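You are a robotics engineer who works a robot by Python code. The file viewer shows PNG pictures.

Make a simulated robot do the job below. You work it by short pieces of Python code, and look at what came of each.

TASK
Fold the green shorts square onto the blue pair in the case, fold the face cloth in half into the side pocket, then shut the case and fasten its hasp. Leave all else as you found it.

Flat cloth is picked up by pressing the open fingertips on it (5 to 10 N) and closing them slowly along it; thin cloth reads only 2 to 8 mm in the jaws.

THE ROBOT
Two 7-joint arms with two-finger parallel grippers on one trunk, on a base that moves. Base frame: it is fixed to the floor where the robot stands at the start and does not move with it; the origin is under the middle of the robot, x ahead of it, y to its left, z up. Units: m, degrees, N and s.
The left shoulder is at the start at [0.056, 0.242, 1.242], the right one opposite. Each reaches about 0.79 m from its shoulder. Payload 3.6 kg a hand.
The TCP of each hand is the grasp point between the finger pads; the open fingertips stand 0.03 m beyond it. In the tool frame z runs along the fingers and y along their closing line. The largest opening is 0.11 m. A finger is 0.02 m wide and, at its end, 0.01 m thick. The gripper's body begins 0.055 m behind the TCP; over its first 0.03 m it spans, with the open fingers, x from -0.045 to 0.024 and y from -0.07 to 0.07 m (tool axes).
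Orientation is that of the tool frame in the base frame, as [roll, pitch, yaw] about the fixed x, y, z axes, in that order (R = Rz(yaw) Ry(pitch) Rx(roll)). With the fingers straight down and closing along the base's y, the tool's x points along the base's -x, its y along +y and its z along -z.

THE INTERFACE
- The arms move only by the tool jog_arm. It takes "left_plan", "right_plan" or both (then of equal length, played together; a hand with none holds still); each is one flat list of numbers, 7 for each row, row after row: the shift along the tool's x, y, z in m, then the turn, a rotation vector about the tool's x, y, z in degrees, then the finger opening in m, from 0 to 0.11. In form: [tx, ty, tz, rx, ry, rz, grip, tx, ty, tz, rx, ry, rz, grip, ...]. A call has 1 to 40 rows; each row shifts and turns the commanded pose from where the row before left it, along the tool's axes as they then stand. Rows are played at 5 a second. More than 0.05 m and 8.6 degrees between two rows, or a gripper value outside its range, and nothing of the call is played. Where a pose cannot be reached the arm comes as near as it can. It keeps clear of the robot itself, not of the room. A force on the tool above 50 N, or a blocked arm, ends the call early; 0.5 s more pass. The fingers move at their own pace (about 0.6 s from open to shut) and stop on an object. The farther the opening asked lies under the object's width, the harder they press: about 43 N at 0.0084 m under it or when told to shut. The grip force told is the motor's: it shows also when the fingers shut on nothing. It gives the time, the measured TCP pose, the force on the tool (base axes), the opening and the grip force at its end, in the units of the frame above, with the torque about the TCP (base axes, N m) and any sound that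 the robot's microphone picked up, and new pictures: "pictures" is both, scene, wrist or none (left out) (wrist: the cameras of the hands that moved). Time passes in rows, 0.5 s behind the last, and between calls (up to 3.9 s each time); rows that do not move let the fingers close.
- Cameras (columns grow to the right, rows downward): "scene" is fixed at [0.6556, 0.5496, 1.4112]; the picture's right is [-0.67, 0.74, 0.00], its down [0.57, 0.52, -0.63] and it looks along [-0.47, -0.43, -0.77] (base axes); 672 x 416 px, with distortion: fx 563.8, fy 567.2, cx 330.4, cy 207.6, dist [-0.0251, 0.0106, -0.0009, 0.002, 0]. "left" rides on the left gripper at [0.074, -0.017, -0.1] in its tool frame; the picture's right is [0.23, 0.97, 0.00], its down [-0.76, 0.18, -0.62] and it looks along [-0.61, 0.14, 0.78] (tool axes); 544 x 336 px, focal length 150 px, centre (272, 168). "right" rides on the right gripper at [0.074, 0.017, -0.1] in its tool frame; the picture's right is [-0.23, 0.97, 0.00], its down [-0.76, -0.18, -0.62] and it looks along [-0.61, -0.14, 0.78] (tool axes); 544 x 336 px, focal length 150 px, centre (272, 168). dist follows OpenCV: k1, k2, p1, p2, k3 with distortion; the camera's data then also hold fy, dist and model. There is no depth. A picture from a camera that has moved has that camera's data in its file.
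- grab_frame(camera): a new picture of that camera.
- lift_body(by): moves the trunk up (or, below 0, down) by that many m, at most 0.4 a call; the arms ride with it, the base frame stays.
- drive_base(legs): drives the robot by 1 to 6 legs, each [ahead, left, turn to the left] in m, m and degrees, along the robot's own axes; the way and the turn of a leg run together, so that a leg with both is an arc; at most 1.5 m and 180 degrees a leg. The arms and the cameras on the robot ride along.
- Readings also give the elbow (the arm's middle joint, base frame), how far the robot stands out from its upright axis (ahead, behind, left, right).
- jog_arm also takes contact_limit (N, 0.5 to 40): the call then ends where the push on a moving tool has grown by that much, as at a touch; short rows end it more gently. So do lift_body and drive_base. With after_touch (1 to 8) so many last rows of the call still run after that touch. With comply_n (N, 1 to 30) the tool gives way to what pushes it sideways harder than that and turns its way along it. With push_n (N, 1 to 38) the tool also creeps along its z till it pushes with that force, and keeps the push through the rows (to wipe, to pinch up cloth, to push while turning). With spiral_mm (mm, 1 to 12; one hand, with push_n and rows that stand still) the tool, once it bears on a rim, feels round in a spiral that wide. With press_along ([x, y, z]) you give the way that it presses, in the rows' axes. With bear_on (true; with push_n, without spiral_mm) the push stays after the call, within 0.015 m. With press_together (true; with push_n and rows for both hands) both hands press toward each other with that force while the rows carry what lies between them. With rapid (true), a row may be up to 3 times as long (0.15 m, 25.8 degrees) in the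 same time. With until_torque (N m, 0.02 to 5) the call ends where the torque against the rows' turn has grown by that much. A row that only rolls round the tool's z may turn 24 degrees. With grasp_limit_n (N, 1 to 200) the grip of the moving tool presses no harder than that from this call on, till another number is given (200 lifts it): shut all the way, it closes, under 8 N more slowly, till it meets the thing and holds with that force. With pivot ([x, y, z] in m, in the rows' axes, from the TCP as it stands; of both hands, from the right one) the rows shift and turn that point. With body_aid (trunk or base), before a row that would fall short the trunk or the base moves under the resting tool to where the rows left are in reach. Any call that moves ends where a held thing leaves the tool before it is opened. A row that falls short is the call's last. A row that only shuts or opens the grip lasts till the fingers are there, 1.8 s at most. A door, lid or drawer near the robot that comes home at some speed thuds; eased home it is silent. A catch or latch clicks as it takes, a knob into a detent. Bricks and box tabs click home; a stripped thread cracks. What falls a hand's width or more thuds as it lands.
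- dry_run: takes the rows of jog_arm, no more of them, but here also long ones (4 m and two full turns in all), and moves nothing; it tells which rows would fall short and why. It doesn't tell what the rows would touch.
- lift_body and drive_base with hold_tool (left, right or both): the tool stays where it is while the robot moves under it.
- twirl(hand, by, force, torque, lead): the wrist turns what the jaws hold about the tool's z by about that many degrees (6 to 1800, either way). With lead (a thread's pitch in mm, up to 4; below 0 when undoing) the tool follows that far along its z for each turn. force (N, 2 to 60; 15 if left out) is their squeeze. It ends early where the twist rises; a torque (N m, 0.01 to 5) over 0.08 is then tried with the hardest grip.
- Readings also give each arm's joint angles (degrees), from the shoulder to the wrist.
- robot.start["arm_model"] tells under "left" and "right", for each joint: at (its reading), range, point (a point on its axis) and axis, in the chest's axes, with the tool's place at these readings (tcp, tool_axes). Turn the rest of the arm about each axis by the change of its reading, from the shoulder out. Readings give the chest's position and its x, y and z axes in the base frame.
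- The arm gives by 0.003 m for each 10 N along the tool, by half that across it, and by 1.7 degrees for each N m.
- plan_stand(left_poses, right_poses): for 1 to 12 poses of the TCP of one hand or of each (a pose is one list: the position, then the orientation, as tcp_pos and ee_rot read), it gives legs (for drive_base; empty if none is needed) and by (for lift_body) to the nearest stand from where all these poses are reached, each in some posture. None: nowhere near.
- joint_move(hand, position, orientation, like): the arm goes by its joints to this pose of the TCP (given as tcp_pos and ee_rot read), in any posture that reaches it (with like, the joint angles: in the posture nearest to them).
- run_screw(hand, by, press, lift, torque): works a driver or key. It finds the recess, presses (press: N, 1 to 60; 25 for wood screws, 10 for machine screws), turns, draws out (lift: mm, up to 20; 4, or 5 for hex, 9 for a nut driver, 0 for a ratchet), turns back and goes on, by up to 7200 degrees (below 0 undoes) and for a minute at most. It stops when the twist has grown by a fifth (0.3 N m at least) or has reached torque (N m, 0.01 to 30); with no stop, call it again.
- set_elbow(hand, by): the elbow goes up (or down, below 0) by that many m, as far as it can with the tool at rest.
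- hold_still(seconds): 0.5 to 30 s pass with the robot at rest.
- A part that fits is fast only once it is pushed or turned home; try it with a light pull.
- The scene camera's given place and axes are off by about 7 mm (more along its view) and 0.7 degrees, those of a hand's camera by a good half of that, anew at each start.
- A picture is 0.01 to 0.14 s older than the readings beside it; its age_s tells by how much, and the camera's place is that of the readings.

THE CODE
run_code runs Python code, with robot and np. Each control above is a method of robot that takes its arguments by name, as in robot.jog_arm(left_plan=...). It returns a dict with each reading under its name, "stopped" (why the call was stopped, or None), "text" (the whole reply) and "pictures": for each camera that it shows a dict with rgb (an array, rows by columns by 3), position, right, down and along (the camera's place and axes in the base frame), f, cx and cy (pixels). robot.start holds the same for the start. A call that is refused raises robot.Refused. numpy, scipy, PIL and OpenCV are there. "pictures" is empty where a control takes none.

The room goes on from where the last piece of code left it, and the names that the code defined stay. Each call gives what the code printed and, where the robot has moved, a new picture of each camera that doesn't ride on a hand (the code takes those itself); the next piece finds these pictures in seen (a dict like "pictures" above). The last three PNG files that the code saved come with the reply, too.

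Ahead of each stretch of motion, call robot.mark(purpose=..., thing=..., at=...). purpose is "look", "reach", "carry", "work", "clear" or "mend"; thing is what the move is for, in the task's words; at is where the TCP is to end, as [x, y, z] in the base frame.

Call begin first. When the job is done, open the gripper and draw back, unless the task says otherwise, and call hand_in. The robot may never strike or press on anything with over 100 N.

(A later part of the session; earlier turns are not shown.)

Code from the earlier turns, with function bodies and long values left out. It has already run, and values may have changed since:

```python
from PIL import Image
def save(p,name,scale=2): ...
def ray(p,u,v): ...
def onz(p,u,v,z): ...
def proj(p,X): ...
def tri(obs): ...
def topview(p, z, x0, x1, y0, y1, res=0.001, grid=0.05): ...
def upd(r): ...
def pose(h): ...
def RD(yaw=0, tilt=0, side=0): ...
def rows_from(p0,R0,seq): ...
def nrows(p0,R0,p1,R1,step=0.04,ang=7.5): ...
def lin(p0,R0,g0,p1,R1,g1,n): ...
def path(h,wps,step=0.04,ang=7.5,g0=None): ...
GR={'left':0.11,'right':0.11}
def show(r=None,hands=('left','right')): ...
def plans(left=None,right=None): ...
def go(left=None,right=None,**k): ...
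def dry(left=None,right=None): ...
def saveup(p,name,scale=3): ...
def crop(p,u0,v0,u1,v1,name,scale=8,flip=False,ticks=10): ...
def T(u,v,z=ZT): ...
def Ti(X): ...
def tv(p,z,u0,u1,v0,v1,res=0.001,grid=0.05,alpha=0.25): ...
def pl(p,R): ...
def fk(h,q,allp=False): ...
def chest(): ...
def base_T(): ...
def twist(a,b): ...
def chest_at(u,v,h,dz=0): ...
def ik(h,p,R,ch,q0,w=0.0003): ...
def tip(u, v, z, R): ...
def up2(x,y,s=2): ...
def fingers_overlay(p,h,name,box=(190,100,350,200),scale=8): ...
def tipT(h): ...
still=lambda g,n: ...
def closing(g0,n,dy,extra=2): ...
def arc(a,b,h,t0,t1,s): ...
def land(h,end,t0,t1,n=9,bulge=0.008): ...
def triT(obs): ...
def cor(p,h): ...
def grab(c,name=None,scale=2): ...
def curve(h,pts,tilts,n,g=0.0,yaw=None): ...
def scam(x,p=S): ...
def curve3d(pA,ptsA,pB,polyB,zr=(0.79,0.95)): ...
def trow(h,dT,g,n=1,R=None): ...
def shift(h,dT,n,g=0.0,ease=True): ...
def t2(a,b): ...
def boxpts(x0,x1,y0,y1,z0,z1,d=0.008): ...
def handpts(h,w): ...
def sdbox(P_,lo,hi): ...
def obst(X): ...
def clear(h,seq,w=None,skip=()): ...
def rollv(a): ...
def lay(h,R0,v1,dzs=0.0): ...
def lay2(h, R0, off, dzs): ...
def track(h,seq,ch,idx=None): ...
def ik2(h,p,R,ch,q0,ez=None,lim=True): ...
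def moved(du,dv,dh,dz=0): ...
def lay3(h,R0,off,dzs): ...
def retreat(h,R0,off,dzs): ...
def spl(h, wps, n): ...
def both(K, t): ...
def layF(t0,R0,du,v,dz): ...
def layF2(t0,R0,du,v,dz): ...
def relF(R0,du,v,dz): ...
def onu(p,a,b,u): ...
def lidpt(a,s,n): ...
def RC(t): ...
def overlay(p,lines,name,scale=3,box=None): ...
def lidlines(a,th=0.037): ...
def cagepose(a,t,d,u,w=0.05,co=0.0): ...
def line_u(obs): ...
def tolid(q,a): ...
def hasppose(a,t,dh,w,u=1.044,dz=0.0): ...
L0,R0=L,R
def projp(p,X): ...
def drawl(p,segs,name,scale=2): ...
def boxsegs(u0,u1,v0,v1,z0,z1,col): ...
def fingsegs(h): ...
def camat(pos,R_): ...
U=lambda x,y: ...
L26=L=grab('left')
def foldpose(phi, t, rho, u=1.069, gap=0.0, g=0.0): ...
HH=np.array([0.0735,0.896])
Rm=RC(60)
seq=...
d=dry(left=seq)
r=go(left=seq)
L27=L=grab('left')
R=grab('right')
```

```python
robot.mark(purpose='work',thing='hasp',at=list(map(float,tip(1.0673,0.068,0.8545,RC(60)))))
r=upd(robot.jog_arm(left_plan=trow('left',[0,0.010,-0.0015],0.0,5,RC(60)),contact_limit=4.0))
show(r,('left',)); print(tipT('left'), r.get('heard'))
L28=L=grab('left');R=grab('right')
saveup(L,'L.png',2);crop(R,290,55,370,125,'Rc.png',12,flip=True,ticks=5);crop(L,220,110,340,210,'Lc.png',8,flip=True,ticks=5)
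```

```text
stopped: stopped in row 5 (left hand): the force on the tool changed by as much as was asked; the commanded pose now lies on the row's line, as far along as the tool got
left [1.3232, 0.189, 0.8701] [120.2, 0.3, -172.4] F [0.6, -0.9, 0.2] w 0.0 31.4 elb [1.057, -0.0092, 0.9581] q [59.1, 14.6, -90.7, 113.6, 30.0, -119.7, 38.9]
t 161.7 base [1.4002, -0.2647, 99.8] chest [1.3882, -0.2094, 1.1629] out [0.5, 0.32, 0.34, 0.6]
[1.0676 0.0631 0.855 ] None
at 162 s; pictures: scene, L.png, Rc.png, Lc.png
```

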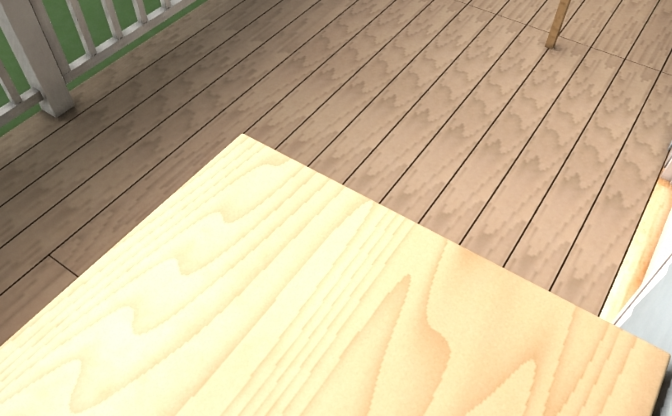

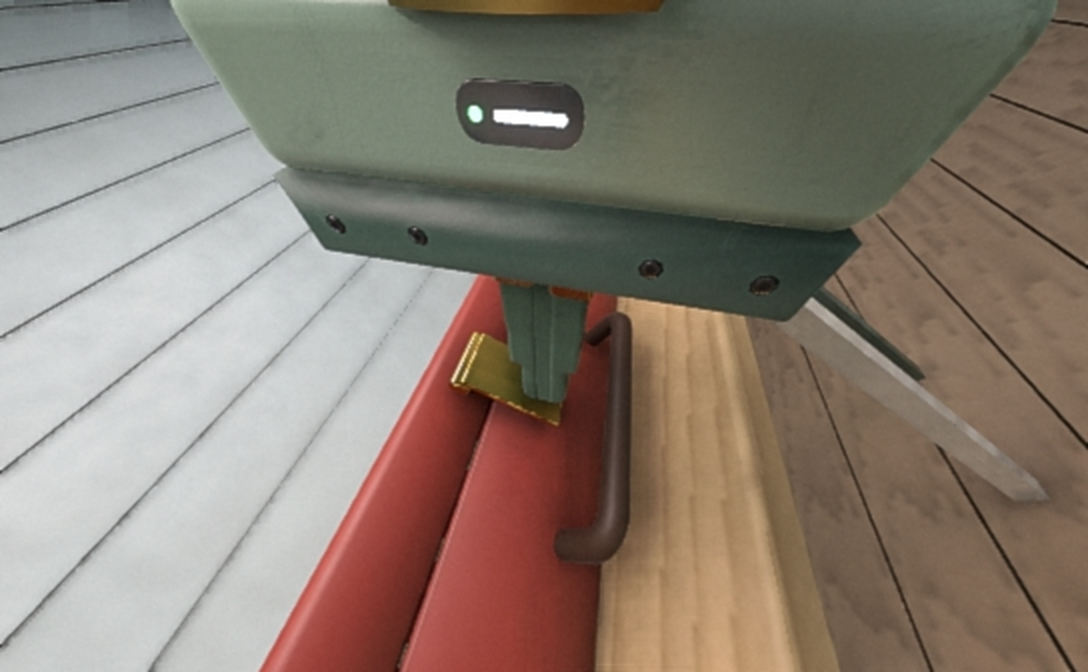

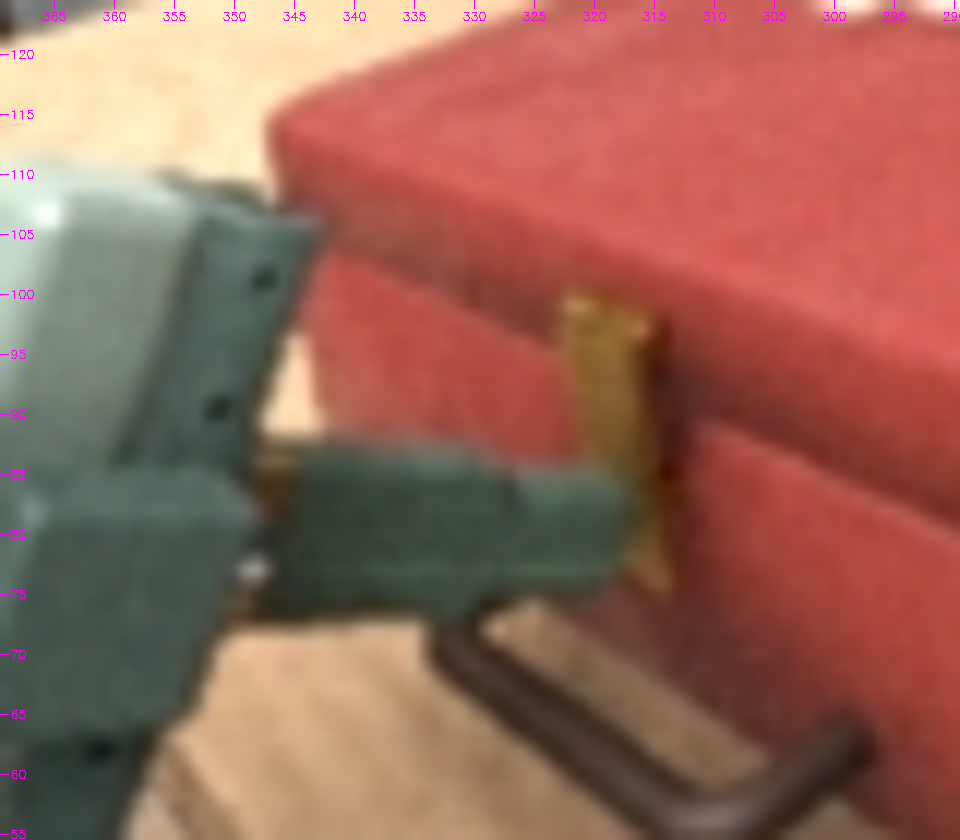

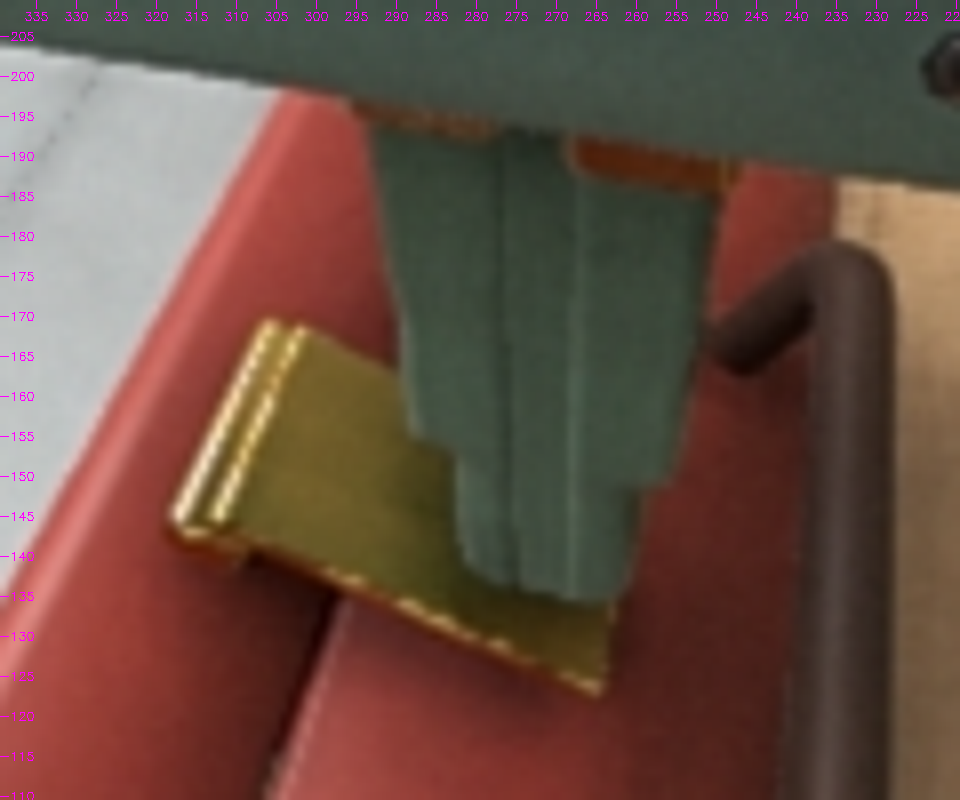

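```python
for u in (1.052,1.054):
    a=onu(L28,317,144.3,u); a2=onu(L28,312,144.8,u); b=onu(L28,264.7,123.2,u); print(u,np.round(a[1:],4),np.round(a2[1:],4),np.round(b[1:],4),np.degrees(np.arctan2(a2[1]-b[1],a2[2]-b[2])))
print('R',[np.round(onu(R,x,y,1.075),4) for x,y in ((316,97),(314.0,75.3))])
crop(R,180,5,360,140,'Rc.png',7,flip=True,ticks=10)
ims=[tv(p_,0.795,1.0,1.42,-0.05,0.45,0.0008) for p_ in (R0,R)]
Image.fromarray(np.hstack(ims)).save('cmp.png')
```

```text
1.052 [0.0732 0.8956] [0.0678 0.8925] [0.0666 0.8431] 1.349993099976793
1.054 [0.0778 0.8952] [0.0722 0.8919] [0.071  0.8408] 1.3499930999768093
R [array([1.075 , 0.0769, 0.8876]), array([1.075 , 0.0713, 0.8347])]
at 162 s; pictures: Rc.png, cmp.png
```

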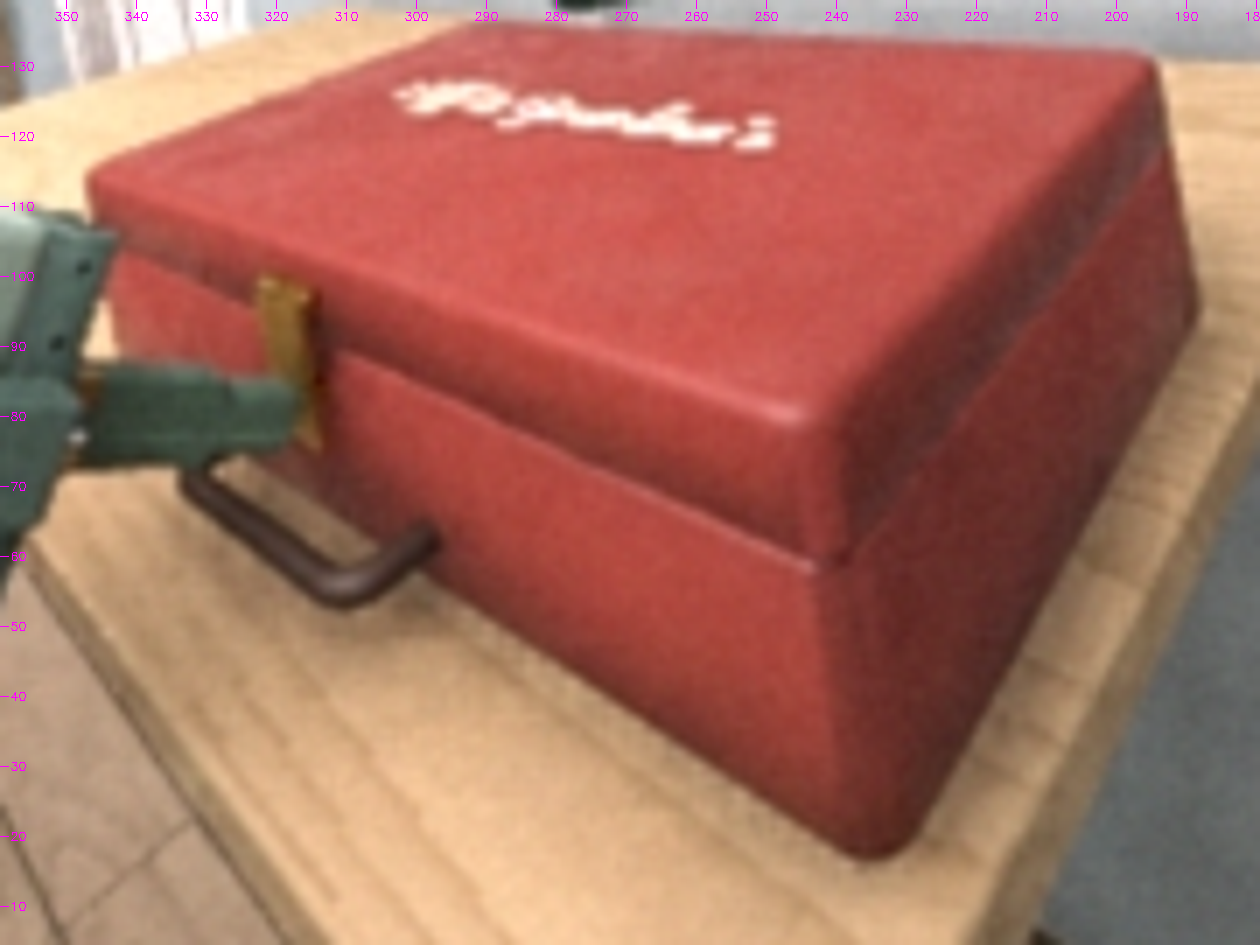

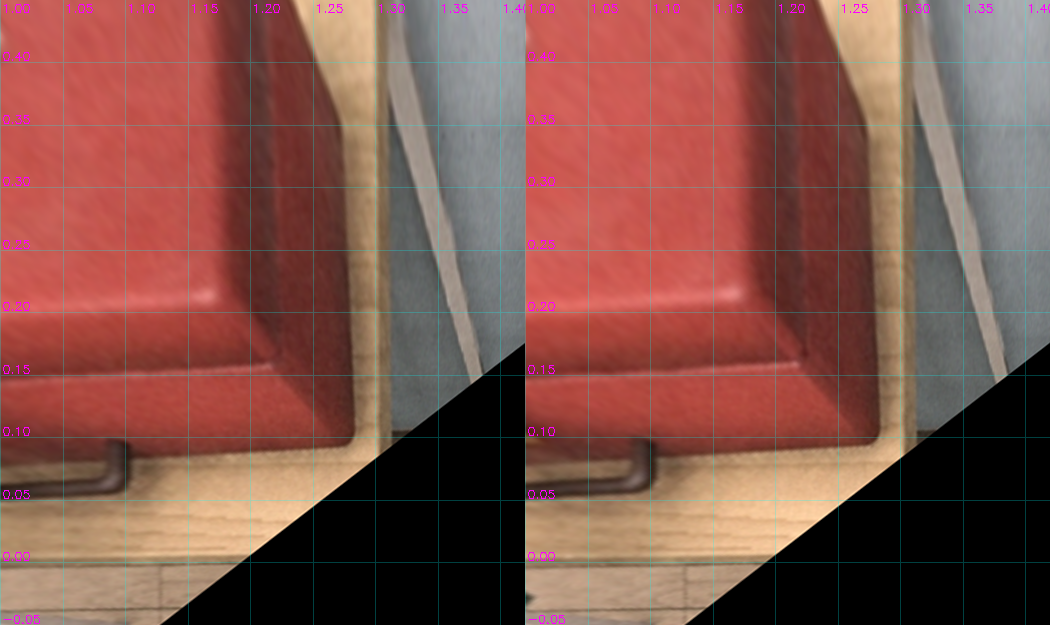

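```python
sl=spl('left',[(tip(1.066,0.046,0.867,RC(60)),RC(60),0.0,2),(tip(1.055,0.026,0.902,RC(56)),RC(56),0.0,4),(tip(1.02,0.012,0.97,RC(48)),RC(48),0.05,7),(tip(0.985,0.005,1.02,RC(42)),RC(42),0.08,10)],10)
pr,Rr_=pose('right'); tr=tipT('right')
sr=spl('right',[(tip(tr[0]+0.01,tr[1]-0.02,tr[2]+0.025,Rr_),Rr_,0.08,10)],10)
clear('left',sl)
d=dry(left=sl,right=sr)
if 'every row is in reach' in d['text'] and 'short' not in d['text']:
    robot.mark(purpose='clear',thing='hasp',at=list(map(float,sl[-1][0])))
    r=go(left=sl,right=sr); show(r); print(tipT('left'),tipT('right'),r.get('heard'))
    L29=L=grab('left');R=grab('right')
    saveup(L,'L.png',2);saveup(R,'R.png',2);crop(R,280,40,370,120,'Rc.png',11,flip=True,ticks=5)
```

```text
left [(('fing', 'lid'), 0.018, 0), (('fing', 'front'), 0.02, 0), (('fing', 'div'), 0.037, 0), (('fing', 'table'), 0.048, 0), (('body', 'table'), 0.072, 0)]
left hand would fall short: row 8, 9, 10 (row 8: the arm would meet the robot's body; short by 0.007 m and 1.0 degrees; another posture of the arm reaches the last pose; with body_aid the robot looks for a place from which the rows are in reach)
at 162 s; pictures: scene
```

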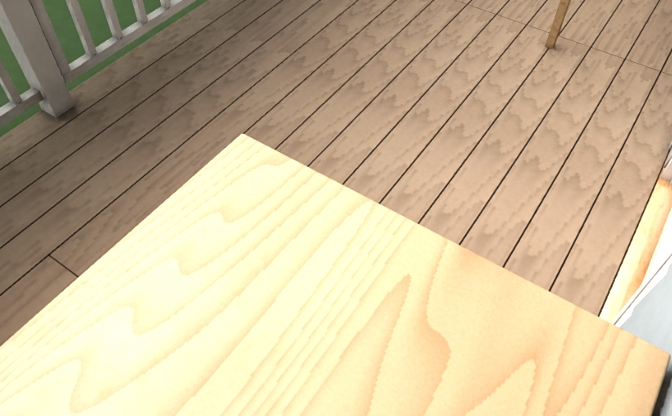

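```python
ok=False
for (u3,v3,z3,t3) in ((1.01,0.03,1.03,42),(1.03,0.04,1.03,42),(1.03,0.055,1.04,40)):
    sl=spl('left',[(tip(1.066,0.046,0.867,RC(60)),RC(60),0.0,2),(tip(1.058,0.028,0.902,RC(56)),RC(56),0.0,4),(tip((1.058+u3)/2,0.026+(v3-0.026)*0.25,0.97,RC(48)),RC(48),0.05,7),(tip(u3,v3,z3,RC(t3)),RC(t3),0.08,10)],10)
    d=dry(left=sl,right=sr)
    if 'short' not in d['text']: ok=True; break
clear('left',sl)
if ok:
    robot.mark(purpose='clear',thing='hasp',at=list(map(float,sl[-1][0])))
    r=go(left=sl,right=sr); show(r); print(tipT('left'),tipT('right'),r.get('heard'))
    L29=L=grab('left');R=grab('right')
    saveup(L,'L.png',2);saveup(R,'R.png',2);crop(R,280,40,370,120,'Rc.png',11,flip=True,ticks=5)
```

```text
left hand would fall short: row 9, 10 (row 9: the arm would meet the robot's body; short by 0.022 m and 2.0 degrees; another posture of the arm reaches the last pose; with body_aid the robot looks for a place from which the rows are in reach)
left hand would fall short: row 9, 10 (row 9: the arm would meet the robot's body; short by 0.022 m and 2.0 degrees; another posture of the arm reaches the last pose; with body_aid the robot looks for a place from which the rows are in reach)
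left hand would fall short: row 9, 10 (row 9: the arm would meet the robot's body; short by 0.026 m and 3.0 degrees; another posture of the arm reaches the last pose; with body_aid the robot looks for a place from which the rows are in reach)
left [(('fing', 'lid'), 0.018, 0), (('fing', 'front'), 0.02, 0), (('fing', 'div'), 0.037, 0), (('fing', 'table'), 0.048, 0), (('body', 'table'), 0.072, 0)]
at 162 s; pictures: scene
```

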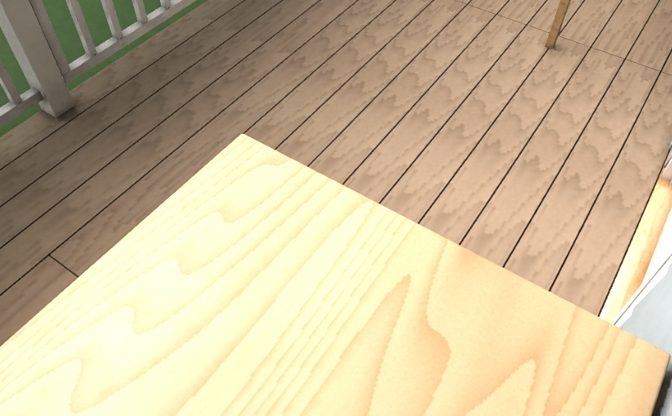

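```python
ok=False
for (u3,v3,z3,t3) in ((0.95,-0.02,0.98,42),(0.96,-0.005,0.98,44),(0.98,0.005,0.98,46),(1.01,0.012,0.975,48)):
    sl=spl('left',[(tip(1.066,0.046,0.867,RC(60)),RC(60),0.0,2),(tip(1.052,0.026,0.902,RC(56)),RC(56),0.0,4),(tip(u3,v3,z3,RC(t3)),RC(t3),0.08,10)],10)
    d=dry(left=sl,right=sr)
    if 'short' not in d['text']: ok=True; break
clear('left',sl); clear('left',sl[-1:]); clear('right',sr)
if ok:
    robot.mark(purpose='clear',thing='hasp',at=list(map(float,sl[-1][0])))
    r=go(left=sl,right=sr); show(r); print(tipT('left'),tipT('right'),r.get('heard'))
    L29=L=grab('left');R=grab('right')
    saveup(L,'L.png',2);saveup(R,'R.png',2);crop(R,280,40,370,120,'Rc.png',11,flip=True,ticks=5)
```

```text
left hand would fall short: row 9, 10 (row 9: joint 4, 6 at its end (1 is at the shoulder); short by 0.013 m and 1.0 degrees; the last pose is in reach with the trunk moved by 0.05 m; with body_aid the robot looks for a place from which the rows are in reach)
left hand would fall short: row 10 (row 10: joint 4, 6 at its end (1 is at the shoulder); short by 0.018 m and 1.0 degrees; the last pose is in reach with the trunk moved by 0.05 m; with body_aid the robot looks for a place from which the rows are in reach)
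every row is in reach
left [(('fing', 'lid'), 0.018, 0), (('fing', 'front'), 0.02, 0), (('fing', 'div'), 0.037, 0), (('fing', 'table'), 0.048, 0), (('body', 'table'), 0.072, 0)]
left [(('fing', 'lid'), 0.113, 0), (('fing', 'front'), 0.133, 0), (('fing', 'table'), 0.149, 0), (('fing', 'div'), 0.183, 0), (('body', 'lid'), 0.191, 0)]
right [(('fing', 'lid'), 0.147, 0), (('fing', 'right'), 0.178, 0), (('fing', 'front'), 0.178, 0), (('body', 'lid'), 0.228, 0), (('fing', 'table'), 0.232, 0)]
stopped: None
left [1.2433, 0.1243, 1.0] [133.8, -0.2, -172.6] F [0.0, -0.1, -0.1] w 0.0801 0.0 elb [1.1929, -0.1181, 0.871] q [25.2, -8.8, -36.9, 142.5, 47.0, -162.7, -2.0]
right [1.6113, 0.1819, 1.0737] [179.4, 50.1, -28.3] F [-0.3, -0.9, 0.5] w 0.0801 0.1 elb [1.9058, -0.073, 1.0488] q [10.2, 67.2, 21.4, 133.6, 123.4, -85.7, 12.5]
t 164.9 base [1.4002, -0.2648, 99.8] chest [1.3882, -0.2094, 1.1628] out [0.47, 0.32, 0.3, 0.61]
[0.9797 0.0052 0.9792] [1.3333 0.0052 1.0545] None
at 165 s; pictures: scene, L.png, R.png, Rc.png
```

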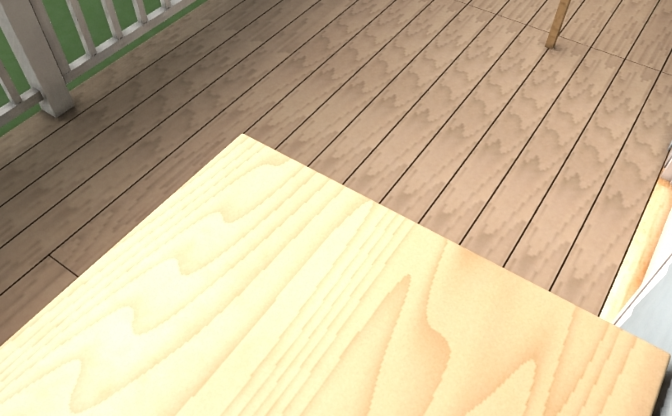

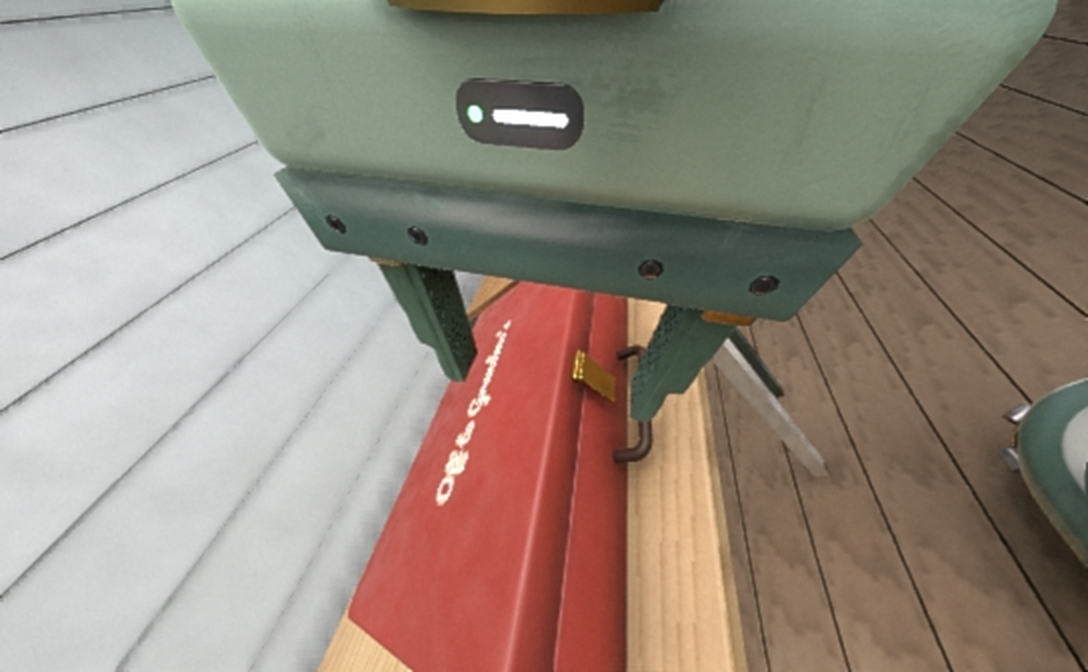

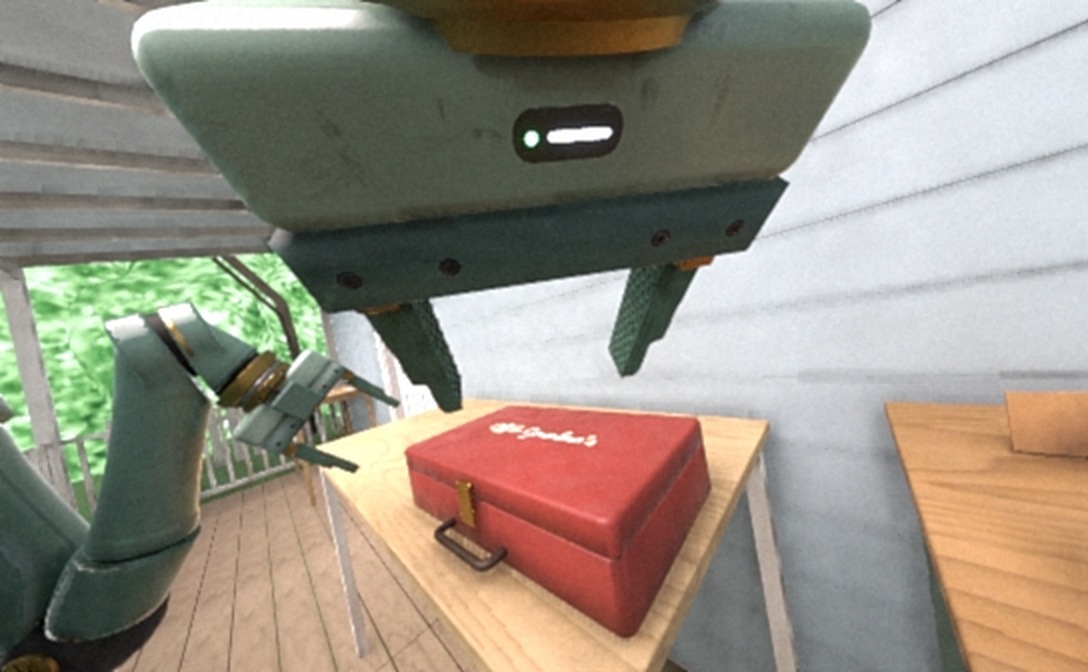

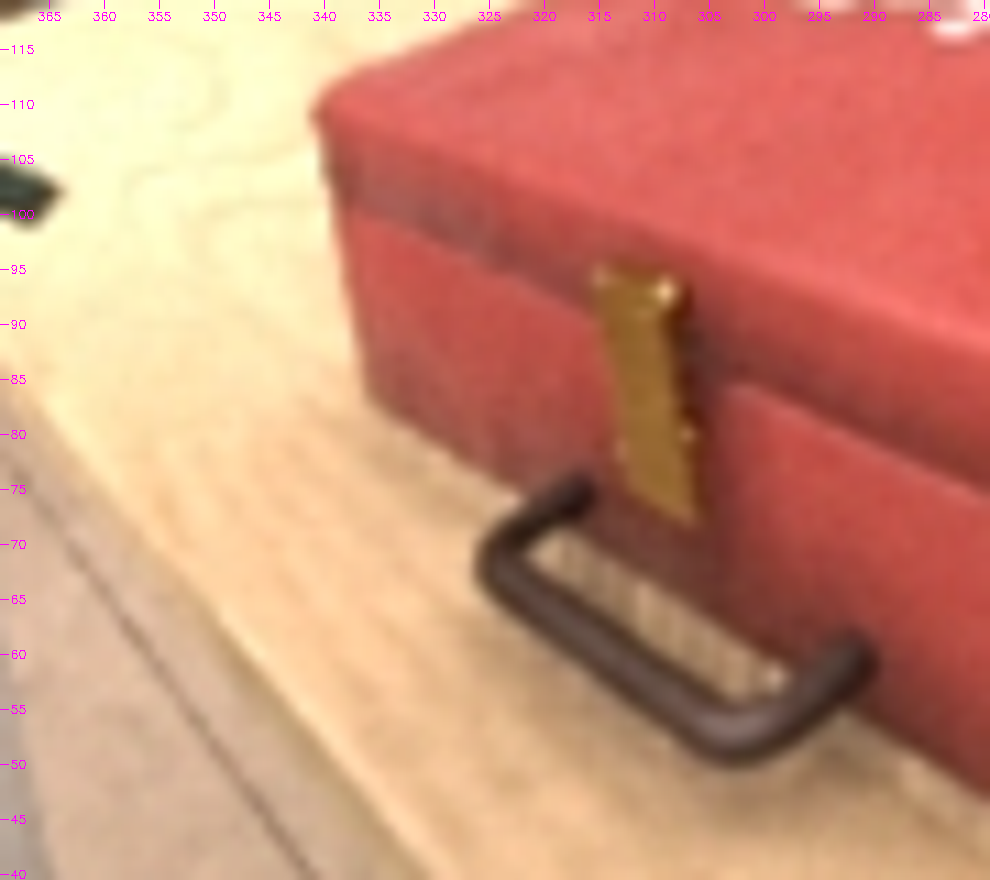

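```python
print('R',[np.round(onu(R,x,y,1.075),4) for x,y in ((308.3,93.3),(306.3,71.7))])
crop(L,225,122,270,170,'Lc.png',18,flip=True,ticks=5)
for u in (1.053,):
    a=onu(L,254.5,145.5,u); b=onu(L,237,134.5,u); print(a,b,np.degrees(np.arctan2(a[1]-b[1],a[2]-b[2])))
S=[(T(1.053,0.070,0.892),T(1.053,0.069,0.842),(0,255,255)),(T(1.082,0.071,0.892),T(1.082,0.070,0.842),(0,255,255))]
drawl(L,S,'L.png',8); im=Image.open('L.png').crop(((544-275)*8,(336-175)*8,(544-215)*8,(336-120)*8)).resize((960,880)); im.save('L.png')
```

```text
R [array([1.075 , 0.0785, 0.8894]), array([1.075 , 0.0724, 0.8338])]
[1.053  0.0777 0.8895] [1.053  0.0724 0.8425] 6.490479658071354
at 165 s; pictures: Lc.png, L.png
```

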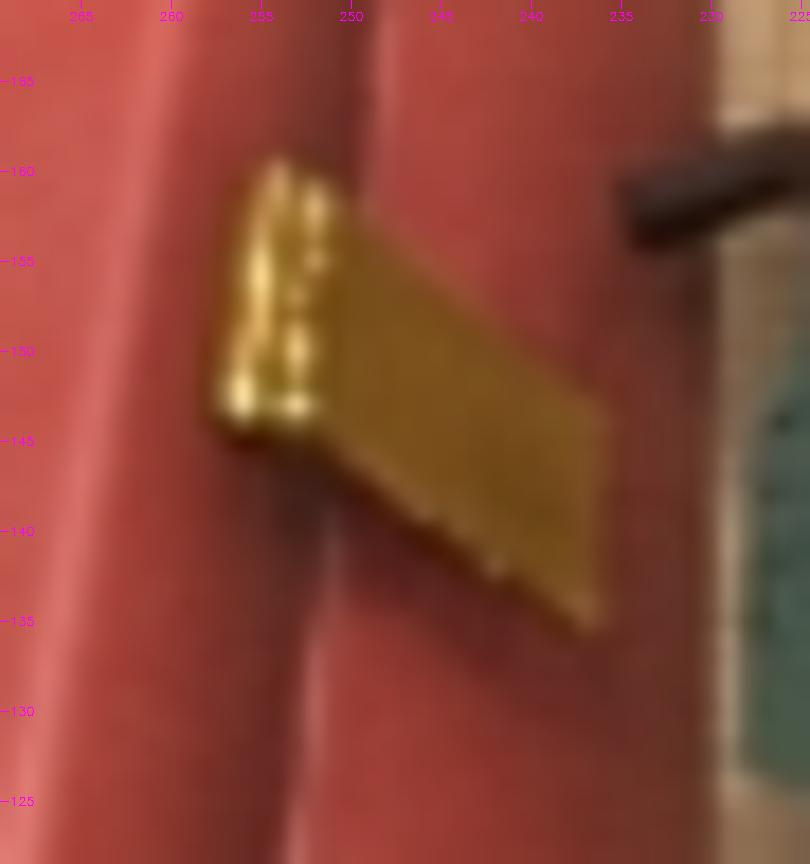

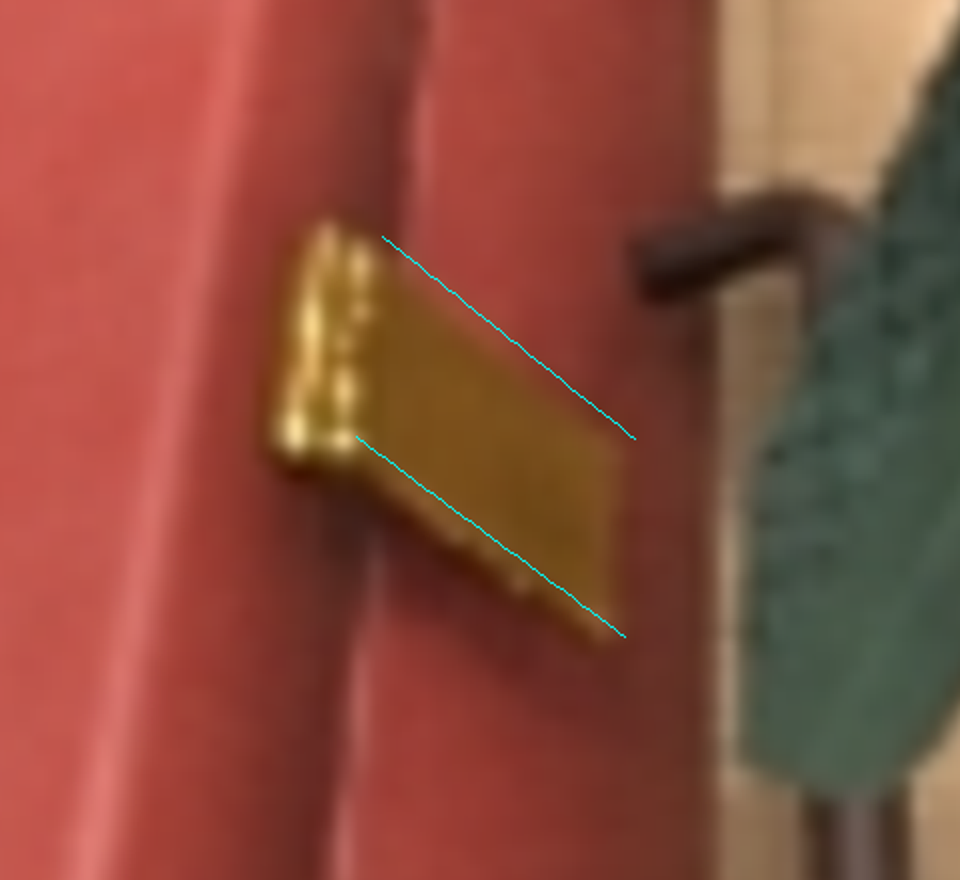

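Request:
hand_in()

```text
Handed in.
```

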